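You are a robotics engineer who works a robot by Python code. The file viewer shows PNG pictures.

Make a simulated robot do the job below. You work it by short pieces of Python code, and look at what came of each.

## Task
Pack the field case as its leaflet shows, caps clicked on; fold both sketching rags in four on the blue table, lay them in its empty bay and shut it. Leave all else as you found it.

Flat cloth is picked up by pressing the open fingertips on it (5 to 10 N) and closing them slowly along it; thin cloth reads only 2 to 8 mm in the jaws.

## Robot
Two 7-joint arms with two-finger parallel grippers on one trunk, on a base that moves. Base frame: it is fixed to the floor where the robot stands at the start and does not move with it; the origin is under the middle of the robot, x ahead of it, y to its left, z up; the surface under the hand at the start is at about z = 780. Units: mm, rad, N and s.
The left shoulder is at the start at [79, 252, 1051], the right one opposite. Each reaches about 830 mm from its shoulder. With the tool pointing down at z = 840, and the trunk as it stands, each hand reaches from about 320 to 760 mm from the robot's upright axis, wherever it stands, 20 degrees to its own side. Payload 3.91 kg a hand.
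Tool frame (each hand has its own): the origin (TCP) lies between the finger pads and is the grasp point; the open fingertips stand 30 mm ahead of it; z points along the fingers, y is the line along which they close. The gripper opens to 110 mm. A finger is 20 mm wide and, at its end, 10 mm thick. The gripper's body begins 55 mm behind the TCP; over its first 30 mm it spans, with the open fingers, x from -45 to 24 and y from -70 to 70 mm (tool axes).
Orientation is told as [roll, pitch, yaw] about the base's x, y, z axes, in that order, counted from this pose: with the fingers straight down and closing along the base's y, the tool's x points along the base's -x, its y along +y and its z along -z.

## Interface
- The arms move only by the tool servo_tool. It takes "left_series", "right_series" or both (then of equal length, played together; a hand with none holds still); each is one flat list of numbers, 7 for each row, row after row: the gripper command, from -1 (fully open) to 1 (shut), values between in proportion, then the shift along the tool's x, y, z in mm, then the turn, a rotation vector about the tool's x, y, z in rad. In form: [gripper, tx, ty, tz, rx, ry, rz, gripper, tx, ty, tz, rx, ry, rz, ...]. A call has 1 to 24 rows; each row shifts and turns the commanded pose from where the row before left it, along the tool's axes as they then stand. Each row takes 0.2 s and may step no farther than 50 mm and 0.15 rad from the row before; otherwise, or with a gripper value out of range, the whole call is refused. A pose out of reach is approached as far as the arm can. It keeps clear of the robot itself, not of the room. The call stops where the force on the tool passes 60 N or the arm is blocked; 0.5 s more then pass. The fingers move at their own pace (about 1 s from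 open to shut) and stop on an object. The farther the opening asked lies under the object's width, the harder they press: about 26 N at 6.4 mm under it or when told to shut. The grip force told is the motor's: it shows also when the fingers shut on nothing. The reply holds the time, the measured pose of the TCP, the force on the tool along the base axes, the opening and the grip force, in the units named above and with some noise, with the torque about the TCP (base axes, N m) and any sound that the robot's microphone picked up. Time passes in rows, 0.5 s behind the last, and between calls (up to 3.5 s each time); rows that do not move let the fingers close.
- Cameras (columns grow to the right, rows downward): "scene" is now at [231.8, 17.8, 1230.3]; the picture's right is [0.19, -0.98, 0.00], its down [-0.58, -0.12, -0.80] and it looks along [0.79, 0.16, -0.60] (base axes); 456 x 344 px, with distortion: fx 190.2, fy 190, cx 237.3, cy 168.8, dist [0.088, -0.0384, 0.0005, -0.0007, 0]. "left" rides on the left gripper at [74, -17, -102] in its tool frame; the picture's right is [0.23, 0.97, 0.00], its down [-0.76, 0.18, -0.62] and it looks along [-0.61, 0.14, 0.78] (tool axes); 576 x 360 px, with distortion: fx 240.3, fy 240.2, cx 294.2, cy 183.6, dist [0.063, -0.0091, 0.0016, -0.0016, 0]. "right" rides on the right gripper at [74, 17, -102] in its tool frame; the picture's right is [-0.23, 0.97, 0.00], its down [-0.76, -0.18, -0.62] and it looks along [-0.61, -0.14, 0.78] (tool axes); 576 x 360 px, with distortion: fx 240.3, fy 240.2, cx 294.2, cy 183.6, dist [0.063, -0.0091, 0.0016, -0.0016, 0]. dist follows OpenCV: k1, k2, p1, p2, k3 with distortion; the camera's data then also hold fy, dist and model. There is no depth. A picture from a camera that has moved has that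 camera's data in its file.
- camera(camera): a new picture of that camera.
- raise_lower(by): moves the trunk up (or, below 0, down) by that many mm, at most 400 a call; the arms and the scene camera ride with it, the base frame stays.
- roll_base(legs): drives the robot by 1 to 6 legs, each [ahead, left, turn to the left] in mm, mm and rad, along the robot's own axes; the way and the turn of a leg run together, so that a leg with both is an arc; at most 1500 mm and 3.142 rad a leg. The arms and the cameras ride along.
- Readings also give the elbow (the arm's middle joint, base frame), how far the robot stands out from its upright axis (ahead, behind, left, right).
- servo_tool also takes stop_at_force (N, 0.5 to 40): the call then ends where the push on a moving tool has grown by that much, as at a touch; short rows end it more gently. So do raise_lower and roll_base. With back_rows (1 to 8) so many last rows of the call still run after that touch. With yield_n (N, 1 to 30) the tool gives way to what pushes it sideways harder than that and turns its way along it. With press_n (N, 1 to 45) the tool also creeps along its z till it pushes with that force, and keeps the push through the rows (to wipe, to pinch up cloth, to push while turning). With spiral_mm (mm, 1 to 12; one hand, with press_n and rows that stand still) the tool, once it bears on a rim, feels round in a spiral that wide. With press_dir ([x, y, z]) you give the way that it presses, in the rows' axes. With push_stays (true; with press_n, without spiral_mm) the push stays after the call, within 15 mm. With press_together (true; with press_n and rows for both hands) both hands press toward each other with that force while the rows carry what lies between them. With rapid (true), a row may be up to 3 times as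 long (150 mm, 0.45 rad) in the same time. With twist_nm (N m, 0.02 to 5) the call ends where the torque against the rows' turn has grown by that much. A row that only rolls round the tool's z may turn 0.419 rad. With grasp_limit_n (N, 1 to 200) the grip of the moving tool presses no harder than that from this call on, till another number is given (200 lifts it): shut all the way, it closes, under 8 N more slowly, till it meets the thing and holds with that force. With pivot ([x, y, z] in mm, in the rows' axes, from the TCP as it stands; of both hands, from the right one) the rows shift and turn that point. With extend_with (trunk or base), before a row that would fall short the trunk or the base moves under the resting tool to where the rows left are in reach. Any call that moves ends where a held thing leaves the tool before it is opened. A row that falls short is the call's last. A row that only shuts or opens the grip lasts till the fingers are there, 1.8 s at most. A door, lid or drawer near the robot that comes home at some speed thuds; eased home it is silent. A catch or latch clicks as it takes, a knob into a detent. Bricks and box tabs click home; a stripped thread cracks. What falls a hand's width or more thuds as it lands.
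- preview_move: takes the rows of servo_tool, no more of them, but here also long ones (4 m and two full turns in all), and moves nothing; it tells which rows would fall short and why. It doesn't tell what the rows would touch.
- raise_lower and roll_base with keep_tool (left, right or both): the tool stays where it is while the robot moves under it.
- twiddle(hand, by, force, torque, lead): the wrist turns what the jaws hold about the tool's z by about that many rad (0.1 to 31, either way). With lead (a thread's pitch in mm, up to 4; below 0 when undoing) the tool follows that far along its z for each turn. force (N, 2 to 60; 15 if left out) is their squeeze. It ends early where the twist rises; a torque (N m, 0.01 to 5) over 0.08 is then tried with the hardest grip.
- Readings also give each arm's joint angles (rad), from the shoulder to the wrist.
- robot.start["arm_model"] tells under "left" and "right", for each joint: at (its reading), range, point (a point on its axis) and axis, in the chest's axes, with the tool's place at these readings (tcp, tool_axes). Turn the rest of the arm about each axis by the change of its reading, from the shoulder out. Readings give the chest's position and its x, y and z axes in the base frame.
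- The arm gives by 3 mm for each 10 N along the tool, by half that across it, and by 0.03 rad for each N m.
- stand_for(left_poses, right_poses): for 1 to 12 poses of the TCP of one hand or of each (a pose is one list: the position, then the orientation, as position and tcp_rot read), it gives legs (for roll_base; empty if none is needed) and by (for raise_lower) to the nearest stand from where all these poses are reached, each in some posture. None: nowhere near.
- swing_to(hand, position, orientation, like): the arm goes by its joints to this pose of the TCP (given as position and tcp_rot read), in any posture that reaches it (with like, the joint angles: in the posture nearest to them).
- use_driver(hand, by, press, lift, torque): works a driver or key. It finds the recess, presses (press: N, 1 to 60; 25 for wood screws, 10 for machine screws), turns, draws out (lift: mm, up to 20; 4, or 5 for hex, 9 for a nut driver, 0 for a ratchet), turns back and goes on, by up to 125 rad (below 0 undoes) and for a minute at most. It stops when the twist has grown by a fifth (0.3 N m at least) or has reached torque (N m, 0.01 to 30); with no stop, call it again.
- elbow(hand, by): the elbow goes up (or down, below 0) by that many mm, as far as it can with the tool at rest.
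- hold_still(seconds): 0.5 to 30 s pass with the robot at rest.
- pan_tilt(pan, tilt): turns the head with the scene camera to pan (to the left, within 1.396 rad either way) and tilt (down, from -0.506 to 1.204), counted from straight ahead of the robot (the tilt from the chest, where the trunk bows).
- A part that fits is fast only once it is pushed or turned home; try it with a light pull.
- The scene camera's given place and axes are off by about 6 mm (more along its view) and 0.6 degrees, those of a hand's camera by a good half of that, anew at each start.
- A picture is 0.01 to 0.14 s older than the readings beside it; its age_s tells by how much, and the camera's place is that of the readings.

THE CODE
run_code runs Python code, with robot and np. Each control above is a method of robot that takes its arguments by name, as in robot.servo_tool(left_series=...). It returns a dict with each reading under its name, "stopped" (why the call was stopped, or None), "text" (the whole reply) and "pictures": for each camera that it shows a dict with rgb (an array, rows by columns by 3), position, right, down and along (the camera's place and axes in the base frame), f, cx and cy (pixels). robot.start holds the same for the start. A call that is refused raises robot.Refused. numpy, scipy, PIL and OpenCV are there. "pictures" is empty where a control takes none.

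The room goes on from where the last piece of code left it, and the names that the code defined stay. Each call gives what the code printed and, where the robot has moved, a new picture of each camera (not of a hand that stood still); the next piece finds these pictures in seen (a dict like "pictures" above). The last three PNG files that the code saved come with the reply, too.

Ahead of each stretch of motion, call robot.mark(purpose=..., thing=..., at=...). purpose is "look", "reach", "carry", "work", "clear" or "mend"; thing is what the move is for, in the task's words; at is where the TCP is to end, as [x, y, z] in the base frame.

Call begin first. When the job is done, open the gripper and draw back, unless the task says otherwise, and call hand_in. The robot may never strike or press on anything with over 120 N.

Request:
begin()

```text
The code runs in /workdir/runs/start0.
time: 0.0
left_position: [341.4, 142.3, 1155.5]
left_tcp_rot: [-0.002, 0.005, 0.002]
left_wrist_force: [0.0, 0.0, 0.0]
left_moment: [0.0, 0.0, 0.0]
left_width: 110.0
left_grasp_force: 0.0
left_joint angles: [2.806, 0.637, -1.356, 1.948, 2.332, -1.881, 1.501]
left_elbow: [299.1, 426.1, 1232.0]
right_position: [419.8, -276.8, 1095.8]
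right_tcp_rot: [0.0, -0.002, -0.004]
right_wrist_force: [0.0, 0.0, 0.0]
right_moment: [0.0, 0.0, 0.0]
right_width: 110.0
right_grasp_force: 0.1
right_joint angles: [0.265, 2.377, 0.688, 1.929, 2.36, -1.501, 0.742]
right_elbow: [178.2, -467.9, 1285.9]
trunk travel left (down, up): [-314.0, 201.0]
robot x, y, heading: [1.1, -0.0, 0.003]
stands out: [470.0, 310.0, 490.0, 550.0]
chest position: [62.0, 0.0, 1062.4]
chest axes: [[0.8397, 0.0, -0.543], [0.0, 1.0, 0.0], [0.543, 0.0, 0.8397]]
head pan, tilt: [0.195, 0.639]
at 0 s; pictures: scene, right, left
```

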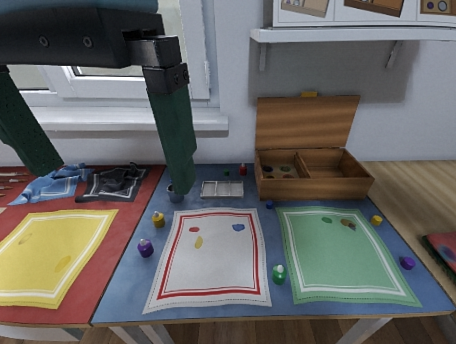

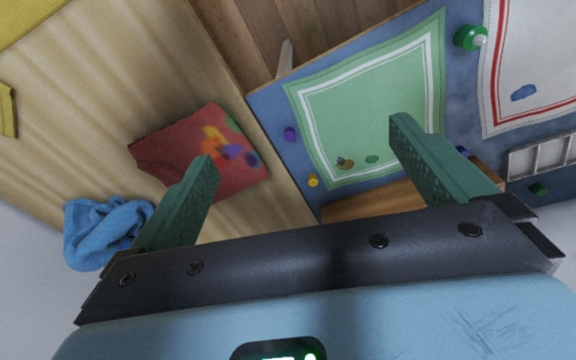

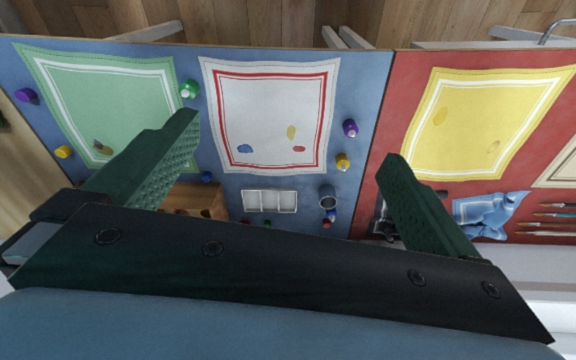

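```python
from PIL import Image
import cv2, json
def save(p,name,scale=3,crop=None):
    a=p['rgb'] if isinstance(p,dict) else p
    im=Image.fromarray(np.asarray(a).astype(np.uint8))
    if crop: im=im.crop(crop)
    im=im.resize((int(im.width*scale),int(im.height*scale)),Image.BICUBIC); im.save(name)
st=robot.start
print(st.keys())
for k,p in st['pictures'].items():
    print(k,{a:b for a,b in p.items() if a!='rgb'})
print(st['arm_model'])
save(st['pictures']['scene'],'s0.png',3)
save(st['pictures']['left'],'l0.png',2.5)
save(st['pictures']['right'],'r0.png',2.5)
```

```text
dict_keys(['stopped', 'text', 'time', 'left_position', 'left_tcp_rot', 'left_wrist_force', 'left_moment', 'left_width', 'left_grasp_force', 'left_joint angles', 'left_elbow', 'right_position', 'right_tcp_rot', 'right_wrist_force', 'right_moment', 'right_width', 'right_grasp_force', 'right_joint angles', 'right_elbow', 'trunk travel left (down, up)', 'robot x, y, heading', 'stands out', 'chest position', 'chest axes', 'head pan, tilt', 'pictures', 'arm_model'])
scene {'position': array([ 231.8,   17.8, 1230.3]), 'right': array([ 0.1939, -0.981 ,  0.    ]), 'down': array([-0.5849, -0.1156, -0.8028]), 'along': array([ 0.7876,  0.1557, -0.5962]), 'f': 190.2, 'cx': 237.3, 'cy': 168.8, 'fy': 190.0, 'dist': array([ 0.088 , -0.0384,  0.0005, -0.0007,  0.    ]), 'model': 'radial', 'age_s': 0.102}
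right {'position': array([ 345.4, -259.4, 1198.6]), 'right': array([2.297e-01, 9.733e-01, 1.000e-04]), 'down': array([ 0.7601, -0.1795,  0.6245]), 'along': array([ 0.6079, -0.1434, -0.7809]), 'f': 240.3, 'cx': 294.2, 'cy': 183.6, 'fy': 240.2, 'dist': array([ 0.063 , -0.0091,  0.0016, -0.0016,  0.    ]), 'model': 'radial', 'age_s': 0.101}
left {'position': array([ 268.8,  124.8, 1258.4]), 'right': array([-2.299e-01,  9.732e-01,  4.000e-04]), 'down': array([0.7642, 0.1802, 0.6193]), 'along': array([ 0.6026,  0.1427, -0.7852]), 'f': 240.3, 'cx': 294.2, 'cy': 183.6, 'fy': 240.2, 'dist': array([ 0.063 , -0.0091,  0.0016, -0.0016,  0.    ]), 'model': 'radial', 'age_s': 0.105}
{'left': {'at': [2.80719, 0.63652, -1.35525, 1.94796, 2.33246, -1.88199, 1.50116], 'range': [[-1.15192, 2.96706], [-0.40143, 2.56563], [-2.56563, 2.56563], [0.03491, 2.51327], [-2.86234, 2.86234], [-2.00713, 2.00713], [-3.00197, 3.00197]], 'point': [[20.0, 182.0, 0.0], [20.0, 252.0, 0.0], [46.3, 311.4, 75.8], [107.5, 426.3, 271.4], [104.1, 340.9, 328.4], [81.6, 142.6, 390.2], [111.2, 142.5, 343.8]], 'axis': [[0.0, -1.0, 0.0], [-0.9446, 0.0, 0.3282], [-0.2639, -0.5945, -0.7596], [0.9645, -0.172, -0.2005], [0.1078, 0.9492, -0.2955], [-0.8402, -0.0719, -0.5375], [-0.539, 0.0009, 0.8423]], 'slides': [False, False, False, False, False, False, False], 'tcp': [184.0, 142.4, 230.1], 'tool_axes': [[-0.8423, -0.0023, -0.539], [-0.0015, 1.0, -0.002], [0.539, -0.0009, -0.8423]]}, 'right': {'at': [0.26581, 2.37749, 0.68766, 1.92929, 2.35934, -1.50063, 0.74211], 'range': [[-1.15192, 2.96706], [-0.40143, 2.56563], [-2.56563, 2.56563], [0.03491, 2.51327], [-2.86234, 2.86234], [-2.00713, 2.00713], [-3.00197, 3.00197]], 'point': [[20.0, -182.0, 0.0], [20.0, -252.0, 0.0], [1.1, -321.1, 69.6], [-24.2, -468.5, 250.7], [41.7,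 -417.1, 310.5], [178.8, -276.7, 382.0], [208.8, -276.7, 335.9]], 'axis': [[0.0, -1.0, 0.0], [-0.9649, 0.0, -0.2626], [-0.1896, -0.6919, 0.6967], [-0.7529, 0.5579, 0.3491], [0.6567, 0.672, 0.3424], [0.5648, -0.7391, 0.3672], [0.5446, -0.0005, -0.8387]], 'slides': [False, False, False, False, False, False, False], 'tcp': [282.3, -276.8, 222.7], 'tool_axes': [[-0.8387, 0.003, -0.5446], [0.0027, 1.0, 0.0012], [0.5446, -0.0005, -0.8387]]}}
at 0 s; pictures: s0.png, l0.png, r0.png
```

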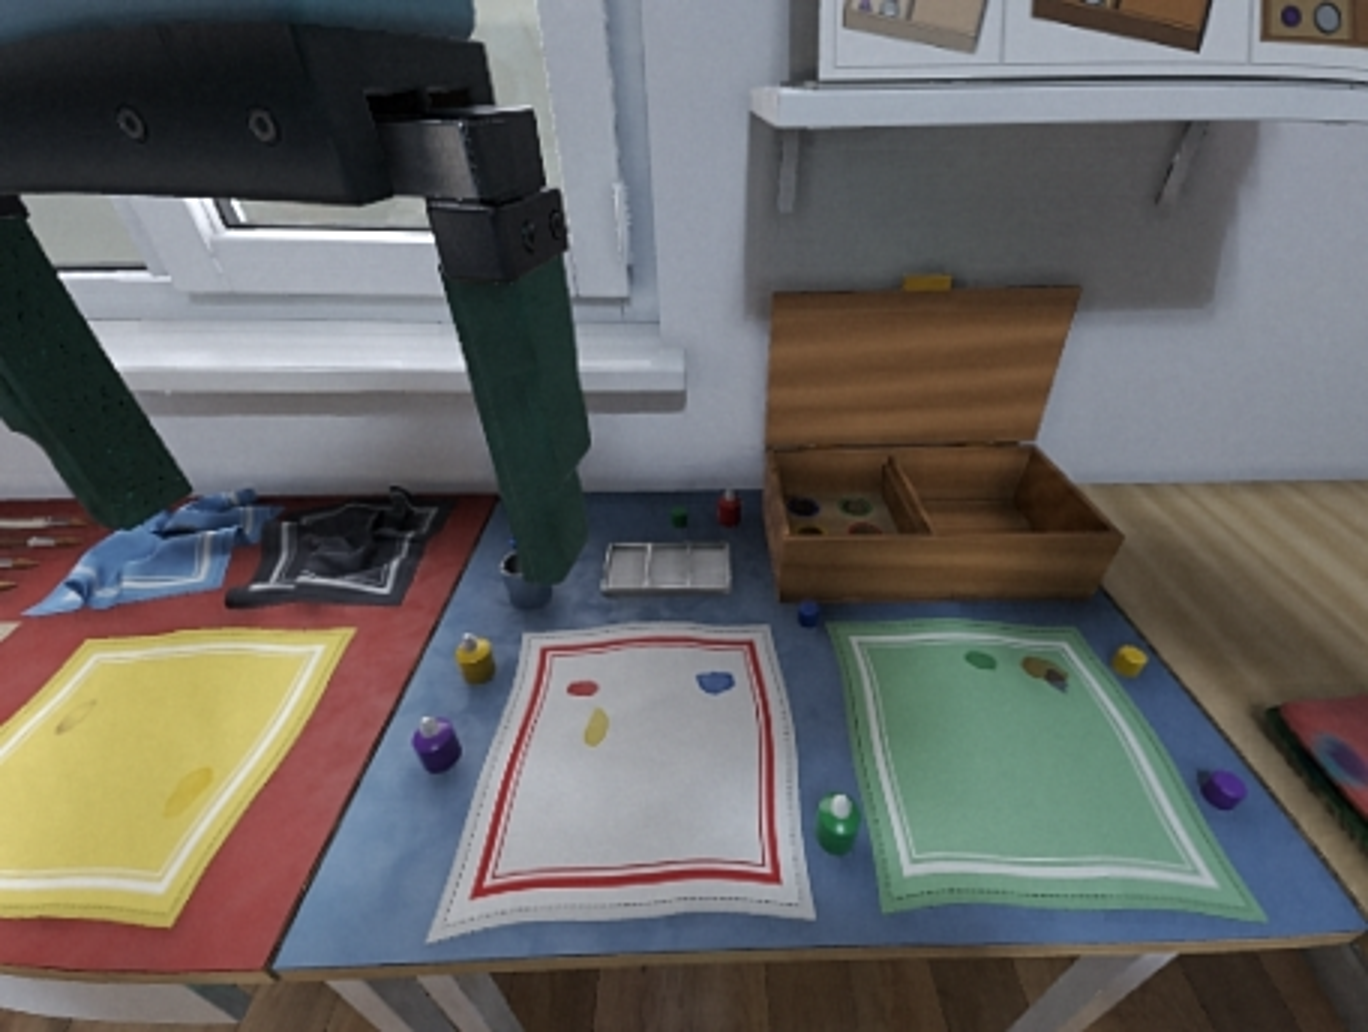

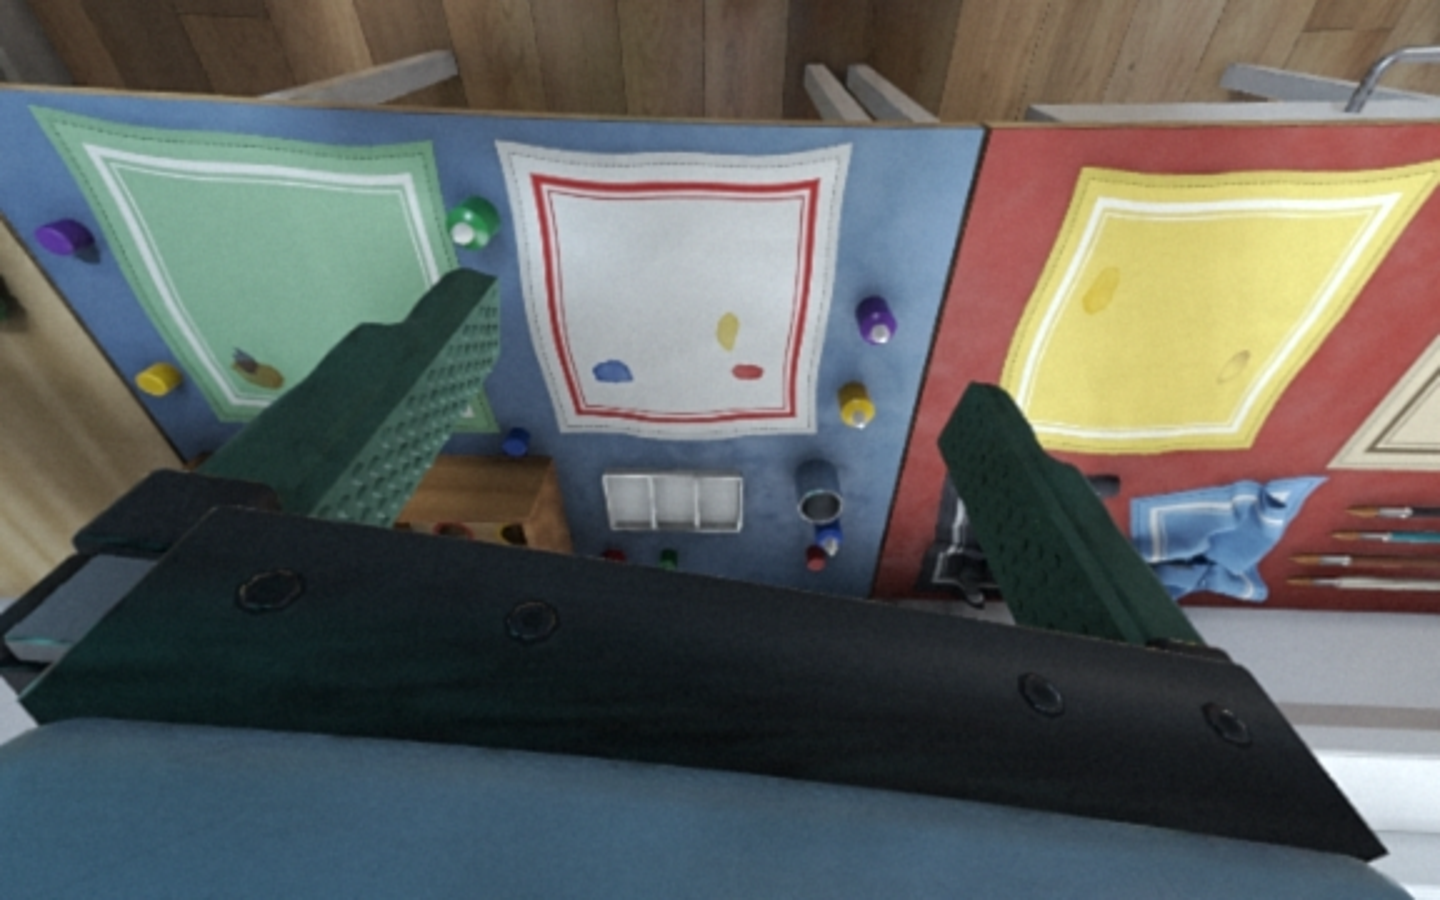

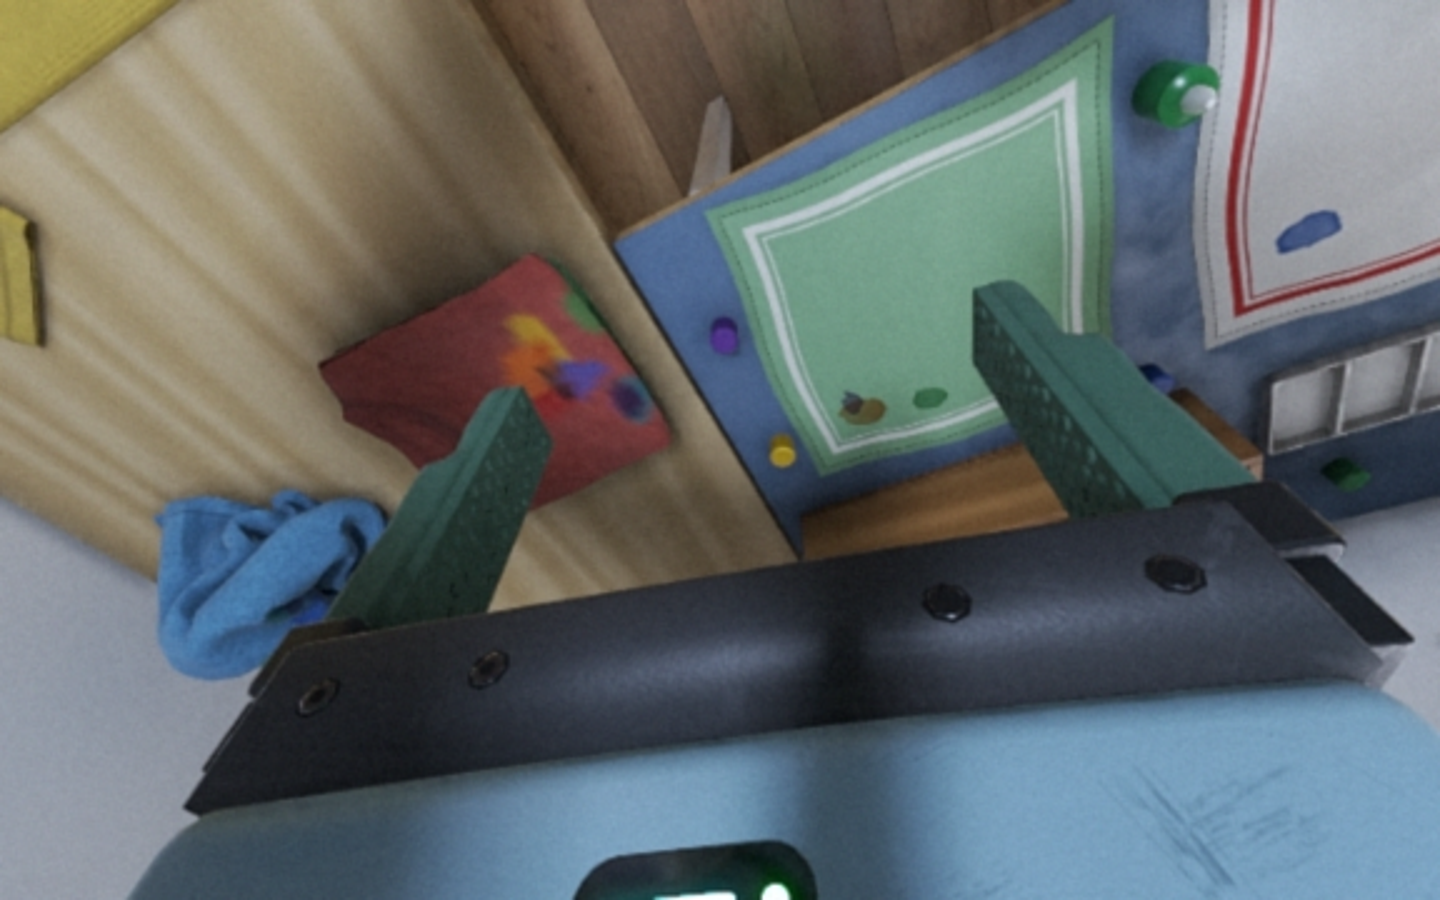

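```python
robot.mark(purpose="look", thing="leaflet", at=[341,142,1155])
r=robot.pan_tilt(pan=-0.3, tilt=0.0)
print(r['text'])
p=robot.camera(camera='scene')['pictures']['scene']
print({a:b for a,b in p.items() if a!='rgb'})
save(p,'s1.png',3)
```

```text
time: 1.1
left_position: [341.5, 142.3, 1155.5]
left_tcp_rot: [-0.002, 0.005, 0.002]
left_wrist_force: [-0.1, 0.0, 0.0]
left_moment: [0.0, -0.01, 0.0]
left_width: 110.0
left_grasp_force: 0.1
left_joint angles: [2.806, 0.637, -1.356, 1.948, 2.332, -1.881, 1.501]
left_elbow: [299.1, 426.1, 1232.0]
right_position: [419.9, -276.8, 1095.8]
right_tcp_rot: [0.0, -0.002, -0.004]
right_wrist_force: [0.0, 0.0, 0.0]
right_moment: [0.0, 0.0, 0.01]
right_width: 110.0
right_grasp_force: 0.2
right_joint angles: [0.265, 2.377, 0.688, 1.929, 2.36, -1.501, 0.742]
right_elbow: [177.8, -468.9, 1286.1]
trunk travel left (down, up): [-314.0, 201.0]
robot x, y, heading: [1.1, -0.0, 0.003]
stands out: [470.0, 310.0, 490.0, 550.0]
chest position: [62.0, 0.0, 1062.4]
chest axes: [[0.8397, 0.0, -0.543], [0.0, 1.0, 0.0], [0.543, 0.0, 0.8397]]
head pan, tilt: [0.038, 0.435]
cut short: leg 1
{'position': array([ 239.1,    3.8, 1249.6]), 'right': array([ 0.0391, -0.9992,  0.    ]), 'down': array([-0.4213, -0.0165, -0.9068]), 'along': array([ 0.9061,  0.0355, -0.4216]), 'f': 190.2, 'cx': 237.3, 'cy': 168.8, 'fy': 190.0, 'dist': array([ 0.088 , -0.0384,  0.0005, -0.0007,  0.    ]), 'model': 'radial', 'age_s': 0.105}
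at 1 s; pictures: scene, s1.png
```

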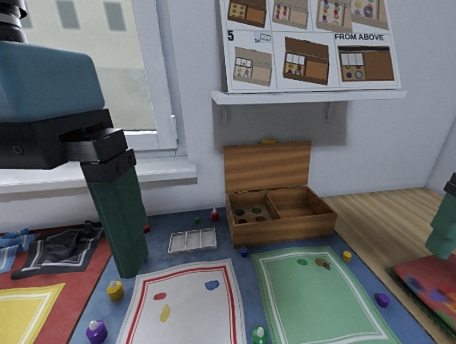

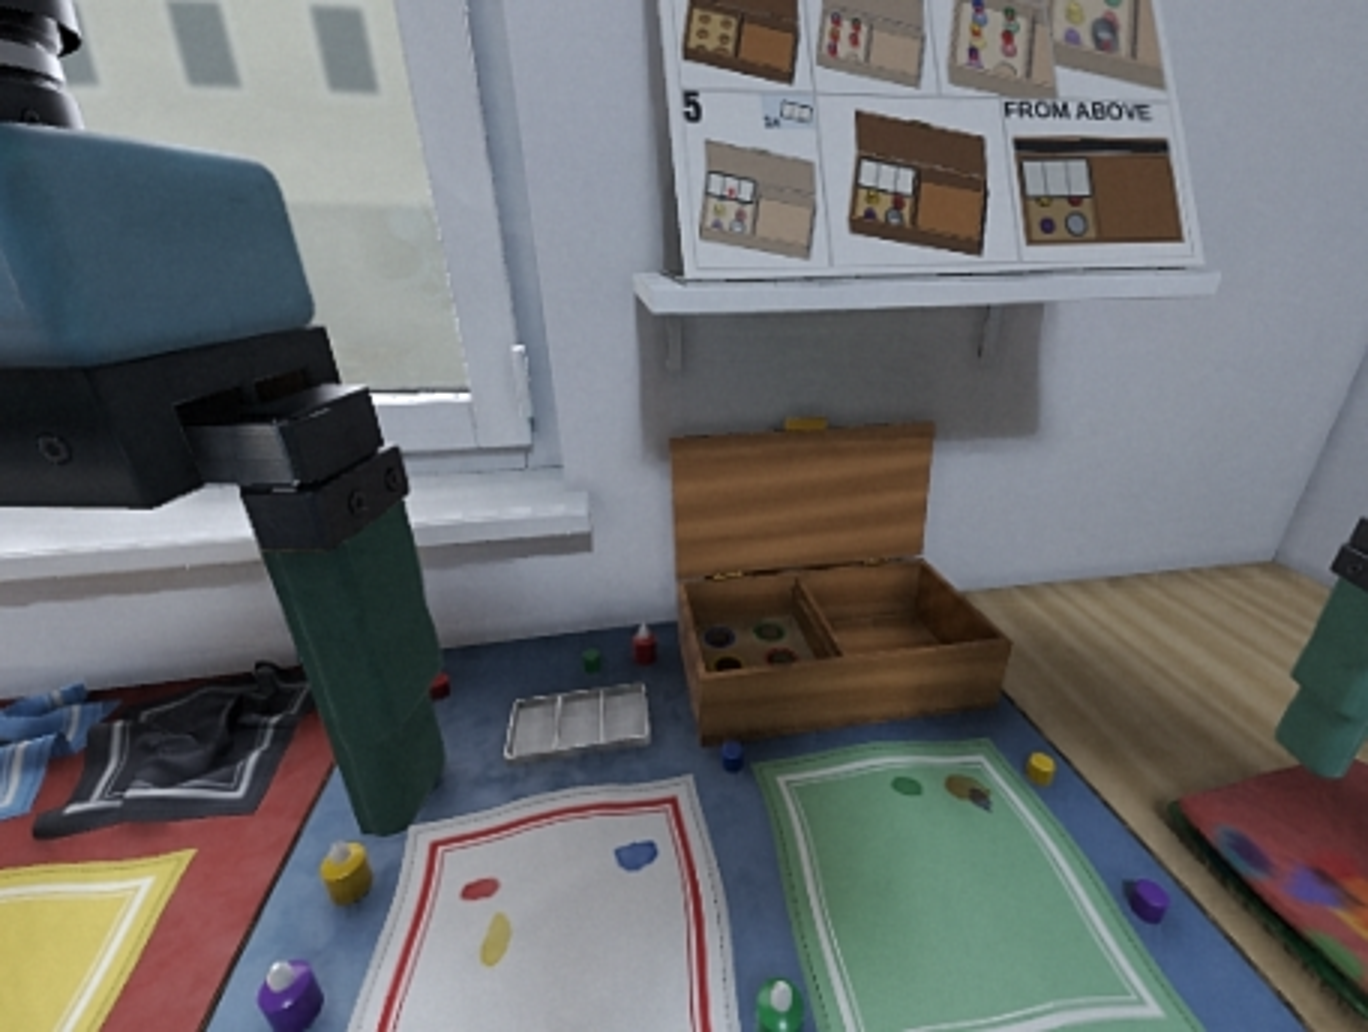

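```python
from scipy.spatial.transform import Rotation as Rot
def K(p): return np.array([[p['f'],0,p['cx']],[0,p['fy'],p['cy']],[0,0,1.]])
def Rc(p):
    M=np.array([p['right'],p['down'],p['along']],float).T
    U,_,V=np.linalg.svd(M); return U@V
def ray(p,u,v):
    x=cv2.undistortPointsIter(np.array([[[u,v]]],float),K(p),np.array(p['dist'],float),None,None,(3,100,1e-9))[0,0]
    d=Rc(p)@np.array([x[0],x[1],1.]); return d/np.linalg.norm(d)
def onz(p,u,v,z):
    d=ray(p,u,v); o=np.array(p['position'],float); return o+d*(z-o[2])/d[2]
def proj(p,P):
    P=np.atleast_2d(np.array(P,float)); c=(P-np.array(p['position']))@Rc(p)
    uv,_=cv2.projectPoints(c,np.zeros(3),np.zeros(3),K(p),np.array(p['dist'],float)); return uv[:,0]
def tri(obs):
    A=np.zeros((3,3));b=np.zeros(3)
    for p,u,v in obs:
        d=ray(p,u,v);o=np.array(p['position'],float);M=np.eye(3)-np.outer(d,d);A+=M;b+=M@o
    X=np.linalg.solve(A,b)
    return X,[round(float(np.linalg.norm(np.cross(X-np.array(p['position']),ray(p,u,v)))),1) for p,u,v in obs]
def px(x,y,s,crop=(0,0)): return ((x+0.5)/s-0.5+crop[0],(y+0.5)/s-0.5+crop[1])
np.set_printoptions(precision=1,suppress=True)
S0=st['pictures']['scene'];L0=st['pictures']['left'];R0=st['pictures']['right'];S1=p
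def T(*a): 
    X,e=tri([(pp,*px(x,y,s)) for pp,x,y,s in a]); return X,e
print('white corners')
print(T((S0,428,942,3),(L0,851,144,2.5)))
print(T((S0,816,919,3),(L0,496,141,2.5)))
print(T((S0,770,625,3),(L0,561,433,2.5),(R0,1207,349,2.5)))
print(T((S0,523,634,3),(L0,816,433,2.5)))
print('green corners')
print(T((S0,882,912,3),(L0,431,142,2.5),(R0,1114,16,2.5)))
print(T((S0,1268,920,3),(L0,31,106,2.5),(R0,706,211,2.5)))
print(T((S0,1079,628,3),(L0,220,420,2.5),(R0,822,475,2.5)))
print(T((S0,827,622,3),(L0,499,431,2.5)))
print('table')
print(T((S0,275,968,3),(L0,984,127,2.5)))
for n,(x,y) in dict(tblFR=(1368,931),tblBL=(499,494),tblBR=(765,490),caseFLb=(780,602),caseFRb=(1098,597)).items(): print(n,onz(S0,*px(x,y,3),780))
print('bottles tips')
print('green',T((S0,840,800,3),(L0,461,235,2.5),(R0,1207,100,2.5)))
print('purple',T((S0,427,721,3),(L0,881,336,2.5)))
print('yellow',T((S0,467,637,3),(L0,860,422,2.5)))
print('caps')
print('purple',T((S0,1227,782,3),(L0,55,237,2.5),(R0,724,338,2.5)))
print('yellow',T((S0,1132,654,3),(L0,152,381,2.5),(R0,782,453,2.5)))
print('case top FL',T((S0,783,537,3),(R0,1259,458,2.5)))
print('lid', T((S0,773,293,3),(S1,671,438,3)))
save(S1,'s1c.png',7,(215,0,415,100))
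```

```text
white corners
(array([339.5, 228.9, 766.6]), [2.1, 2.1])
(array([399.1, -21.4, 766.4]), [1.2, 1.2])
(array([648.3,  37.8, 773.6]), [3.3, 1.1, 3.7])
(array([580.5, 279.8, 782.7]), [2.9, 2.9])
green corners
(array([412. , -63.1, 774.1]), [3.6, 1.8, 5.4])
(array([ 455.3, -308.2,  779.8]), [2.7, 2.4, 4.9])
(array([ 700.8, -265.1,  780.7]), [2.5, 1.7, 3.9])
(array([652.9, -19.2, 781.2]), [0.0, 0.0])
table
(array([309.6, 319.1, 762.2]), [1.7, 1.7])
tblFR [ 456.1 -372.6  780. ]
tblBL [800.5 424.6 780. ]
tblBR [880.1  72.7 780. ]
caseFLb [672.6  31.1 780. ]
caseFRb [ 749.2 -298.3  780. ]
bottles tips
green (array([455.5, -30.6, 818.6]), [2.3, 2.3, 4.3])
purple (array([451.4, 285.5, 827.5]), [1.9, 1.9])
yellow (array([527.8, 295.8, 834.3]), [2.0, 2.0])
caps
purple (array([ 540.3, -315.7,  796.4]), [0.1, 3.8, 3.9])
yellow (array([ 657.4, -293.5,  795.9]), [0.9, 3.0, 2.5])
case top FL (array([693.2,  35.3, 855.2]), [1.4, 1.4])
lid (array([ 856.2,   76. , 1048.6]), [0.7, 0.7])
at 1 s; pictures: s1c.png
```

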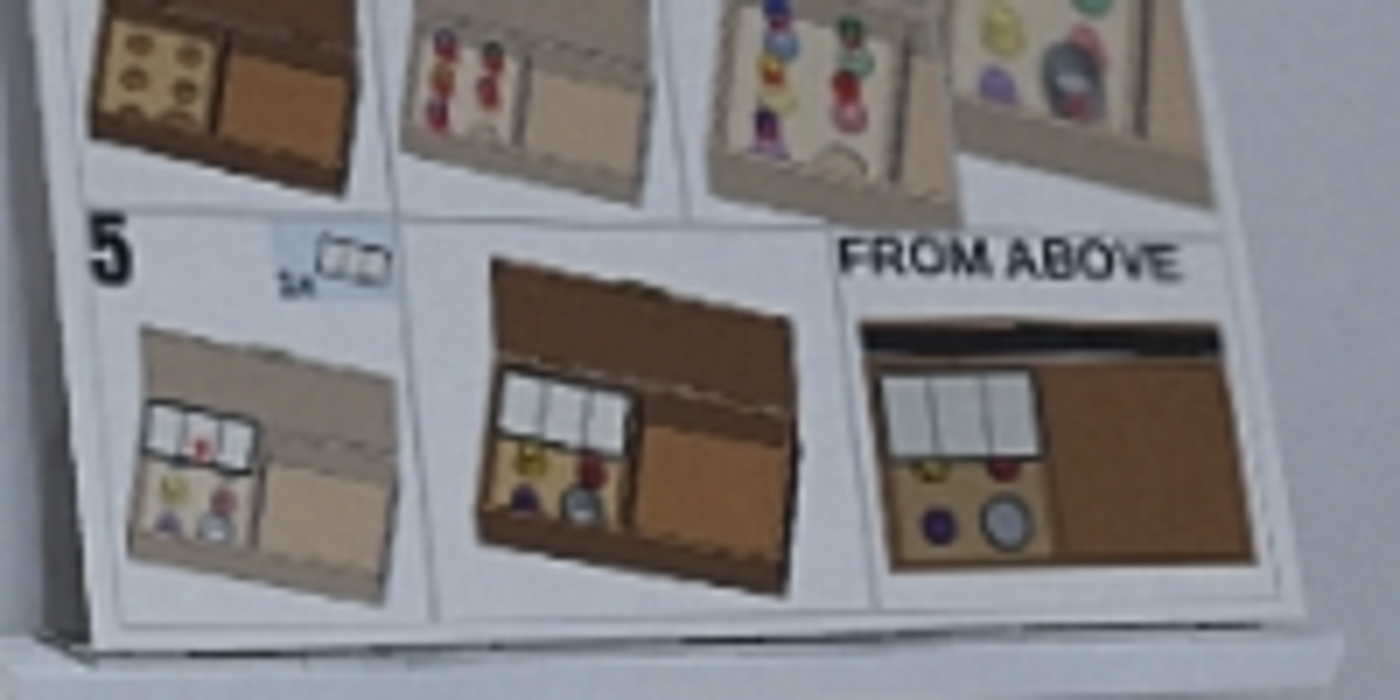

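```python
th=0.208
U=np.array([np.cos(th),np.sin(th),0]);V=np.array([-np.sin(th),np.cos(th),0])
def uv(P): P=np.array(P,float); return np.array([P@U,P@V,P[2]])
def xy(u,v,z): return U*u+V*v+np.array([0,0,z])
for n,(x,y,z) in dict(red=(729,510,790),gcap=(679,517,785),bcap=(807,613,785),trayFL=(601,595,775),trayFR=(733,592,775),trayBL=(609,545,785),cup=(530,595,780),caseFL=(780,602,775),caseFR=(1098,597,775),ctFL=(783,537,862),ctFR=(1123,537,862),ctBL=(766,448,862),ctBR=(1033,443,862)).items():
    P=onz(S0,*px(x,y,3),z); print(n,P,uv(P))
for n,(x,y,z) in dict(blue=(830,545,820),rcap=(816,562,795),cup=(820,506,825)).items():
    P=onz(L0,*px(x,y,2.5),z); print(n,P,uv(P))
print(robot.stand_for(left_poses=[list(xy(810,-150,840))+[0,0,th],list(xy(800,200,820))+[0,0,th],list(xy(500,190,820))+[0,0,th]],right_poses=[list(xy(810,-215,840))+[0,0,th],list(xy(470,-420,820))+[0,0,th],list(xy(430,-150,820))+[0,0,th]]))
```

```text
red [811.9 111.4 790. ] [817.4 -58.7 790. ]
gcap [791.4 172.6 785. ] [810.    5.5 785. ]
bcap [657.6   1.9 785. ] [ 643.8 -134.   785. ]
trayFL [650.1 226.4 775. ] [682.8  87.2 775. ]
trayFR [682.4  84.1 775. ] [685.1 -58.7 775. ]
trayBL [721.7 241.5 785. ] [756.   87.3 785. ]
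cup [631.3 299.4 780. ] [679.5 162.6 780. ]
caseFL [677.5  31.3 775. ] [ 669.4 -109.3  775. ]
caseFR [ 755.  -301.8  775. ] [ 676.4 -451.2  775. ]
ctFL [682.8  34.7 862. ] [ 675.3 -107.   862. ]
ctFR [ 748.8 -290.7  862. ] [ 672.6 -439.1  862. ]
ctBL [854.3  72.8 862. ] [ 850.9 -105.2  862. ]
ctBR [ 927.6 -250.6  862. ] [ 855.9 -436.7  862. ]
blue [693.1 325.8 820. ] [745.4 175.6 820. ]
rcap [747.1 330.7 795. ] [799.3 169.3 795. ]
cup [638.6 296.4 825. ] [686.1 158.2 825. ]
{'stopped': None, 'text': 'legs: None\nby: None', 'legs': None, 'by': None, 'pictures': {}}
at 1 s; pictures: scene
```

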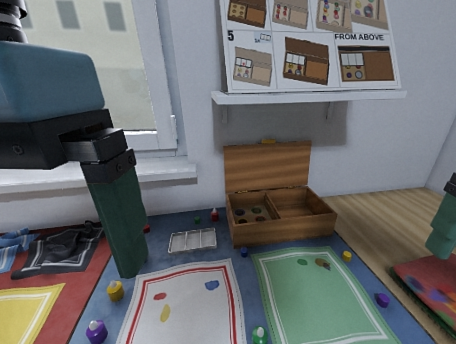

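```python
def P6(u,v,z,r=0,p=0,y=0): return [float(a) for a in xy(u,v,z)]+[r,p,th+y]
def sf(l=None,r=None):
    kw={}
    if l: kw['left_poses']=l
    if r: kw['right_poses']=r
    return robot.stand_for(**kw)['text'].replace('\n',' ')
print('L far', sf([P6(810,-150,840),P6(800,170,815),P6(817,-58,815),P6(810,-150,950)]))
print('L all', sf([P6(810,-150,840),P6(800,170,815),P6(817,-58,815),P6(810,-150,950),P6(500,190,820)]))
print('L all tilt', sf([P6(810,-150,840,p=-0.3),P6(800,170,815,p=-0.3),P6(817,-58,815,p=-0.3),P6(810,-150,950,p=-0.3),P6(500,190,820,p=-0.3)]))
print('R far', sf(None,[P6(810,-215,840),P6(810,-215,950),P6(580,-430,815),P6(460,-420,815)]))
print('near', sf([P6(390,150,810),P6(630,150,810)],[P6(390,-90,810),P6(630,-90,810)]))
print('near g', sf([P6(390,-150,810),P6(630,-150,810)],[P6(390,-390,810),P6(630,-390,810)]))
print('L one', sf([P6(810,-150,840)]))
print('L one', sf([P6(500,190,820)]))
am=st['arm_model']
def chest_of(r): return np.array(r['chest position'],float),np.array(r['chest axes'],float).T
def fk_chest(hand,q,allpts=False):
    m=am[hand];R=np.eye(3);t=np.zeros(3);pts=[];axs=[]
    for i in range(7):
        a=np.array(m['axis'][i],float);a/=np.linalg.norm(a);pt=np.array(m['point'][i],float)
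        pts.append(R@pt+t);axs.append(R@a)
        Ri=Rot.from_rotvec(a*(q[i]-m['at'][i])).as_matrix()
        t=t+R@(pt-Ri@pt);R=R@Ri
    P=R@np.array(m['tcp'])+t;Rt=R@np.array(m['tool_axes']).T
    return (P,Rt,np.array(pts),np.array(axs)) if allpts else (P,Rt)
for h in ('left','right'):
    c,Rch=chest_of(st);P,Rt,pts,axs=fk_chest(h,st[h+'_joint angles'],True)
    print(h,c+Rch@P,np.round(Rch@Rt,2).tolist());print(c+pts@Rch.T)
    P,Rt,pts,axs=fk_chest(h,np.zeros(7),True);print(P,pts,axs)
```

```text
L far legs: [[300.0, -75.0, 0.0]] by: 0.0
L all legs: [[150.0, -150.0, 0.0], [0.0, 0.0, -0.524]] by: 0.0
L all tilt legs: [[225.0, -150.0, 0.0]] by: 100.0
R far legs: [[75.0, 0.0, 0.0], [0.0, 0.0, 1.047]] by: 0.0
near legs: [[75.0, 150.0, 0.0]] by: 0.0
near g legs: [[150.0, -75.0, 0.0]] by: 100.0
L one legs: [[300.0, -75.0, 0.0]] by: 0.0
L one legs: [] by: 0.0
left [ 341.8  142.4 1155.2] [[-1.0, -0.0, -0.01], [-0.0, 1.0, -0.0], [0.01, -0.0, -1.0]]
[[  78.8  182.  1051.5]
 [  78.8  252.  1051.5]
 [ 142.1  311.4 1100.8]
 [ 299.8  426.4 1231.6]
 [ 328.   341.  1281.2]
 [ 343.   142.7 1345.3]
 [ 342.6  142.6 1290.2]]
[  20.3  252.1 -830.1] [[  20.   182.     0. ]
 [  20.   252.     0. ]
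 [  20.   252.1  -99.8]
 [  50.1  252.  -332.9]
 [  20.2  252.1 -431.1]
 [  20.2  252.1 -640.1]
 [  20.3  252.1 -695.1]] [[ 0. -1.  0.]
 [ 1.  0.  0.]
 [-0. -0.  1.]
 [ 0. -1. -0.]
 [-0. -0.  1.]
 [ 0. -1. -0.]
 [-0. -0.  1.]]
right [ 419.9 -276.8 1096. ] [[-1.0, 0.0, 0.0], [0.0, 1.0, 0.0], [-0.0, 0.0, -1.0]]
[[  78.8 -182.  1051.5]
 [  78.8 -252.  1051.5]
 [ 100.8 -321.1 1120.2]
 [ 178.  -468.6 1285.9]
 [ 265.8 -417.2 1300.3]
 [ 419.7 -276.8 1285.9]
 [ 419.8 -276.8 1230.9]]
[  20.1 -252.  -829.9] [[  20.  -182.     0. ]
 [  20.  -252.     0. ]
 [  20.  -252.   -99.9]
 [  50.  -252.1 -332.8]
 [  20.  -252.  -431.1]
 [  20.  -251.9 -640. ]
 [  20.1 -252.  -695. ]] [[ 0. -1.  0.]
 [-1.  0.  0.]
 [-0. -0. -1.]
 [-0. -1.  0.]
 [-0. -0. -1.]
 [-0. -1.  0.]
 [-0. -0. -1.]]
at 1 s; pictures: scene
```

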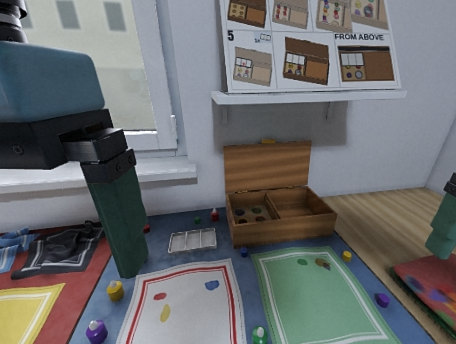

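```python
for n,(x,y) in dict(legR1=(447,50),legR2=(458,72),legL1=(806,66),legL2=(826,65),legRed=(848,66),legRed2=(868,66),top=(700,0),topl=(300,0)).items():
    P=onz(L0,*px(x,y,2.5),0); print(n,P,uv(P))
for n,(x,y) in dict(legR1=(708,100),legR2=(724,97)).items():
    P=onz(R0,*px(x,y,2.5),0); print(n,P,uv(P))
def onu(p,a,b,u0):
    d=ray(p,a,b);o=np.array(p['position']);return o+d*(u0-o@U)/(d@U)
X,e=T((S0,751,90,3),(S1,634,273,3));print(uv(X),e)
for n,(x,y) in dict(bracketL=(675,368),wallbase=(600,630),sill=(588,492)).items():
    print(n,[uv(onu(S1,*px(x,y,3),u)) for u in (880,910,940)])
print([uv(onu(S1,*px(634,273,3),u)) for u in (780,810,840)])
print([uv(onu(S1,*px(671,438,3),u)) for u in (850,870,890)])
print([uv(onu(S1,*px(934,423,3),u)) for u in (850,870,890)])

R_DOWN=np.diag([-1.,1.,-1.])
def Rof(rpy): return Rot.from_euler('xyz',rpy).as_matrix()@R_DOWN
def rpy_of(R): return Rot.from_matrix(R@R_DOWN.T).as_euler('xyz')
def ik(hand,P,R,c,Rch,q0,iters=200,wq=0.0):
    m=am[hand];lo,hi=np.array(m['range']).T;q=np.array(q0,float)
    Pt=Rch.T@(np.array(P)-c);Rt=Rch.T@R
    for it in range(iters):
        p,Rr,pts,axs=fk_chest(hand,q,True)
        e=np.r_[(Pt-p)/300,Rot.from_matrix(Rt@Rr.T).as_rotvec()]
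        if np.linalg.norm(e)<1e-3: break
        J=np.r_[np.cross(axs,p-pts).T/300,axs.T]
        dq=J.T@np.linalg.solve(J@J.T+0.003*np.eye(6),e)
        free=~(((q<=lo+0.03)&(dq<0))|((q>=hi-0.03)&(dq>0)))
        J=J*free;dq=J.T@np.linalg.solve(J@J.T+0.003*np.eye(6),e)
        dq*=min(1,0.3/max(1e-9,np.abs(dq).max()));q=np.clip(q+dq,lo+0.03,hi-0.03)
    return q,np.linalg.norm(e[:3])*300,np.linalg.norm(e[3:])
```

```text
legR1 [ 485.2 -325.6    0. ] [ 407.5 -418.8    0. ]
legR2 [ 512.6 -310.1    0. ] [ 437.6 -409.3    0. ]
legL1 [360.2 271.8   0. ] [408.6 191.6   0. ]
legL2 [351.1 305.1   0. ] [406.5 226.    0. ]
legRed [343.9 342.6   0. ] [407.3 264.2   0. ]
legRed2 [336.3 376.3   0. ] [406.8 298.8   0. ]
top [316.5  76.7   0. ] [325.5   9.7   0. ]
topl [ 476.8 -544.6    0. ] [ 354.1 -631.3    0. ]
legR1 [ 502.1 -345.2    0. ] [ 420.  -441.4    0. ]
legR2 [ 504.1 -317.5    0. ] [ 427.7 -414.8    0. ]
[ 922.9  -75.7 1215.1] [0.4, 0.4]
bracketL [array([ 880. , -112.7, 1120.7]), array([ 910. , -115.8, 1114.7]), array([ 940. , -118.9, 1108.7])]
wallbase [array([880. ,  -2.4, 776. ]), array([910. ,  -0.3, 754. ]), array([940. ,   1.7, 732. ])]
sill [array([880. ,  -4.2, 977.4]), array([910. ,  -2.3, 964.8]), array([940. ,  -0.4, 952.1])]
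[array([ 780. ,  -69.2, 1222.5]), array([ 810. ,  -70.5, 1221. ]), array([ 840. ,  -71.8, 1219.5])]
[array([ 850. , -102.7, 1049.3]), array([ 870. , -104.6, 1042.8]), array([ 890. , -106.5, 1036.3])]
[array([ 850. , -418.8, 1049.9]), array([ 870. , -430.9, 1043.4]), array([ 890. , -443. , 1036.9])]
at 1 s; pictures: none, as the robot has not moved
```

```python
from scipy.spatial.transform import Slerp
last=dict(r)
G={'left':-1.0,'right':-1.0}
def upd(r):
    global last
    for k,v in r.items():
        if k not in('pictures',): last[k]=v
    return r
def pose(h): return np.array(last[h+'_position'],float),Rof(last[h+'_tcp_rot'])
def g_of(w): return float(np.clip(1-2*w/110,-1,1))
def brief(r,hs=('left','right')):
    s='t=%.1f stopped=%s'%(r['time'],r['stopped'])
    for h in hs:
        s+='\n %s uvz=%s rot=%s F=%s w=%.1f gf=%.1f q=%s'%(h,uv(r[h+'_position']),np.round(np.array(r[h+'_tcp_rot'])-[0,0,th],3).tolist(),r[h+'_wrist_force'],r[h+'_width'],r[h+'_grasp_force'],np.round(r[h+'_joint angles'],2).tolist())
    known=('time','left_','right_','trunk travel','robot x','stands out','chest ','head pan')
    ex=[l for l in r['text'].split('\n') if not l.startswith(known)]
    if ex: s+='\n '+' | '.join(ex)
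    print(s)
def dense(P0,R0,g0,wps,blend=40):
    # wps: list of (P,R,g); corners are rounded
    Ps=[np.array(P0,float)]+[np.array(w[0],float) for w in wps]
    Rs=[R0];gs=[g0]
    for w in wps:
        Rs.append(Rs[-1] if w[1] is None else w[1]); gs.append(gs[-1] if w[2] is None else w[2])
    L=[max(np.linalg.norm(Ps[i+1]-Ps[i]),np.linalg.norm(Rot.from_matrix(Rs[i].T@Rs[i+1]).as_rotvec())*330,1e-3) for i in range(len(wps))]
    s=np.r_[0,np.cumsum(L)];ss=np.linspace(0,s[-1],400)
    Pd=np.array([np.interp(ss,s,np.array(Ps)[:,k]) for k in range(3)]).T
    for i in range(1,len(Ps)-1):
        b=min(blend,L[i-1]/2,L[i]/2)
        A=Ps[i]+(Ps[i-1]-Ps[i])*b/L[i-1];B=Ps[i]+(Ps[i+1]-Ps[i])*b/L[i]
        m=(ss>s[i]-b)&(ss<s[i]+b);t=((ss[m]-s[i]+b)/(2*b))[:,None]
        Pd[m]=(1-t)**2*A+2*t*(1-t)*Ps[i]+t**2*B
    sl=Slerp(s,Rot.from_matrix(np.array(Rs)))
    return (lambda x:(np.array([np.interp(x,ss,Pd[:,k]) for k in range(3)]),sl(np.clip(x,0,s[-1])).as_matrix(),float(np.interp(x,s,gs)))),s[-1]
def prof(n,ein=2,eout=3):
    w=np.array([min(1,(i+1)/(ein+1),(n-i)/(eout+1)) for i in range(n)]);return np.cumsum(w)/w.sum()
def nrows(L,step,ein=2,eout=3):
    n=1
    while np.diff(np.r_[0,prof(n,ein,eout)]).max()*L>step: n+=1
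    return n
def rows_of(P0,R0,seq):
    out=[];P,R=P0,R0
    for Pn,Rn,g in seq:
        out.append([g]+list(R.T@(Pn-P))+list(Rot.from_matrix(R.T@Rn).as_rotvec()));P,R=Pn,Rn
    return out
def plan(spec,step=42,blend=40,ein=2,eout=3,tail=0,n=None):
    fs={h:dense(*pose(h),G[h],w,blend) for h,w in spec.items()}
    n=n or max(nrows(L,step,ein,eout) for f,L in fs.values())
    out={}
    for h,(f,L) in fs.items():
        seq=[f(x*L) for x in prof(n,ein,eout)];seq+=[seq[-1]]*tail
        out[h]=rows_of(*pose(h),seq)
    return out
def flat(rows): return [float(x) for r_ in rows for x in r_]
def preview(pl): 
    return robot.preview_move(**{h+'_series':flat(r_[:24]) for h,r_ in pl.items()})['text']
PICS=[]
def run(pl,quiet=False,**kw):
    n=len(next(iter(pl.values())));k=int(np.ceil(n/24));sz=int(np.ceil(n/k))
    for i in range(0,n,sz):
        r=upd(robot.servo_tool(**{h+'_series':flat(r_[i:i+sz]) for h,r_ in pl.items()},**kw))
        for h in pl: G[h]=pl[h][min(i+sz,n)-1][0]
        if r['stopped']: break
    if not quiet: brief(r,list(pl))
    return r
def RT(p=0,y=0,r=0): return Rof([r,p,th+y])
def cam(n): return robot.camera(camera=n)['pictures'][n]
pl=plan({'left':[([350,300,1040],Rof([0,0,0]),-1)]})
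print(preview(pl))
robot.mark(purpose="look", thing="leaflet", at=[350,300,1040])
r=run(pl)
r=upd(robot.pan_tilt(pan=-0.1,tilt=0.0));print(r['head pan, tilt'],r['stopped'])
S2=cam('scene');save(S2,'s2.png',3)
```

```text
every row is in reach
t=3.1 stopped=None
 left uvz=[ 404.5  222.1 1039.8] rot=[-0.002, 0.0, -0.204] F=[0.1, 0.0, 0.3] w=110.0 gf=0.0 q=[2.58, 1.2, -1.4, 2.26, 2.08, -1.9, 1.16]
 left joints allow a turn about the tool's z of: [4.189, -1.92]
[-0.098, 0.0] None
at 4 s; pictures: scene, left, s2.png
```

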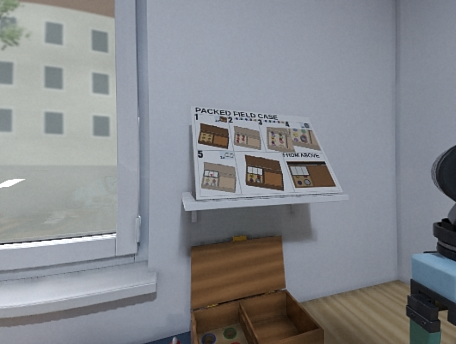

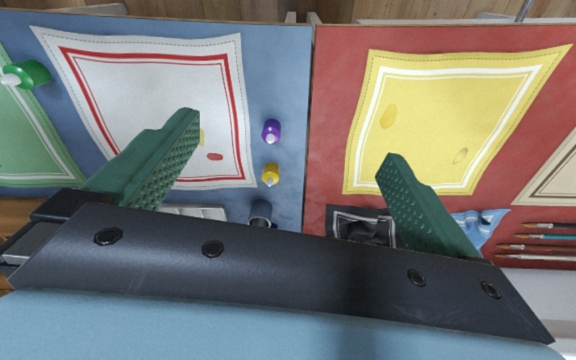

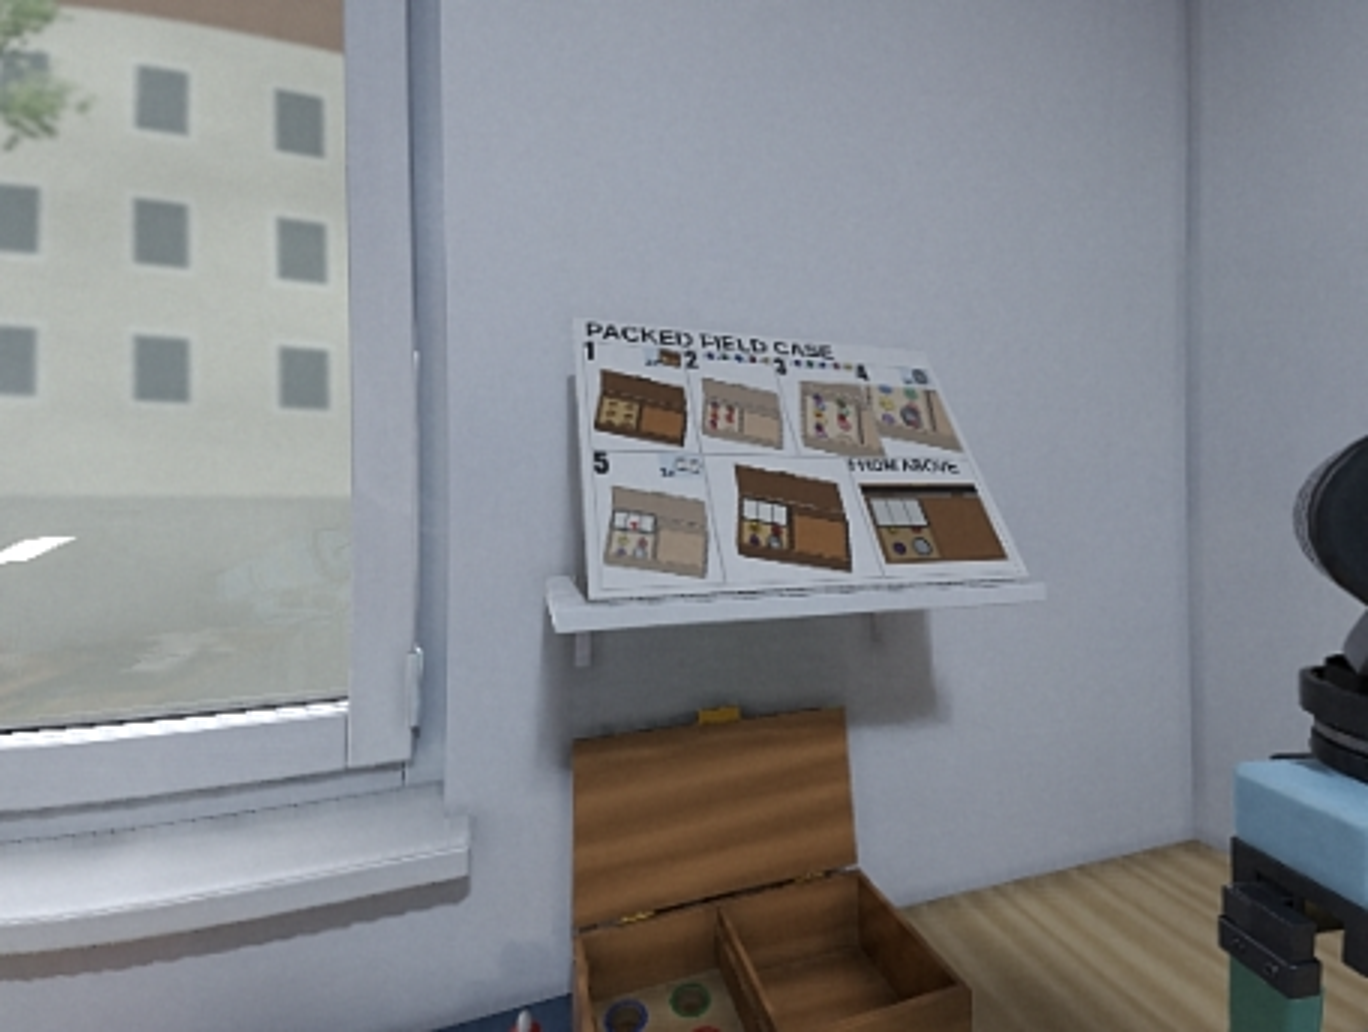

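```python
def avg(n,k=6):
    ps=[cam(n) for i in range(k)];p=dict(ps[-1]);p['rgb']=np.mean([q['rgb'].astype(float) for q in ps],0);return p
L1=seen['left']
S2=avg('scene',10);save(S2,'s2.png',9,(185,100,350,205))
robot.mark(purpose="look", thing="blue table", at=[350,300,1040])
r=upd(robot.pan_tilt(pan=0.0,tilt=1.15));print(r['head pan, tilt'],r['stopped'])
S3=avg('scene');save(S3,'s3.png',3)
```

```text
[0.0, 1.15] None
at 6 s; pictures: scene, s2.png, s3.png
```

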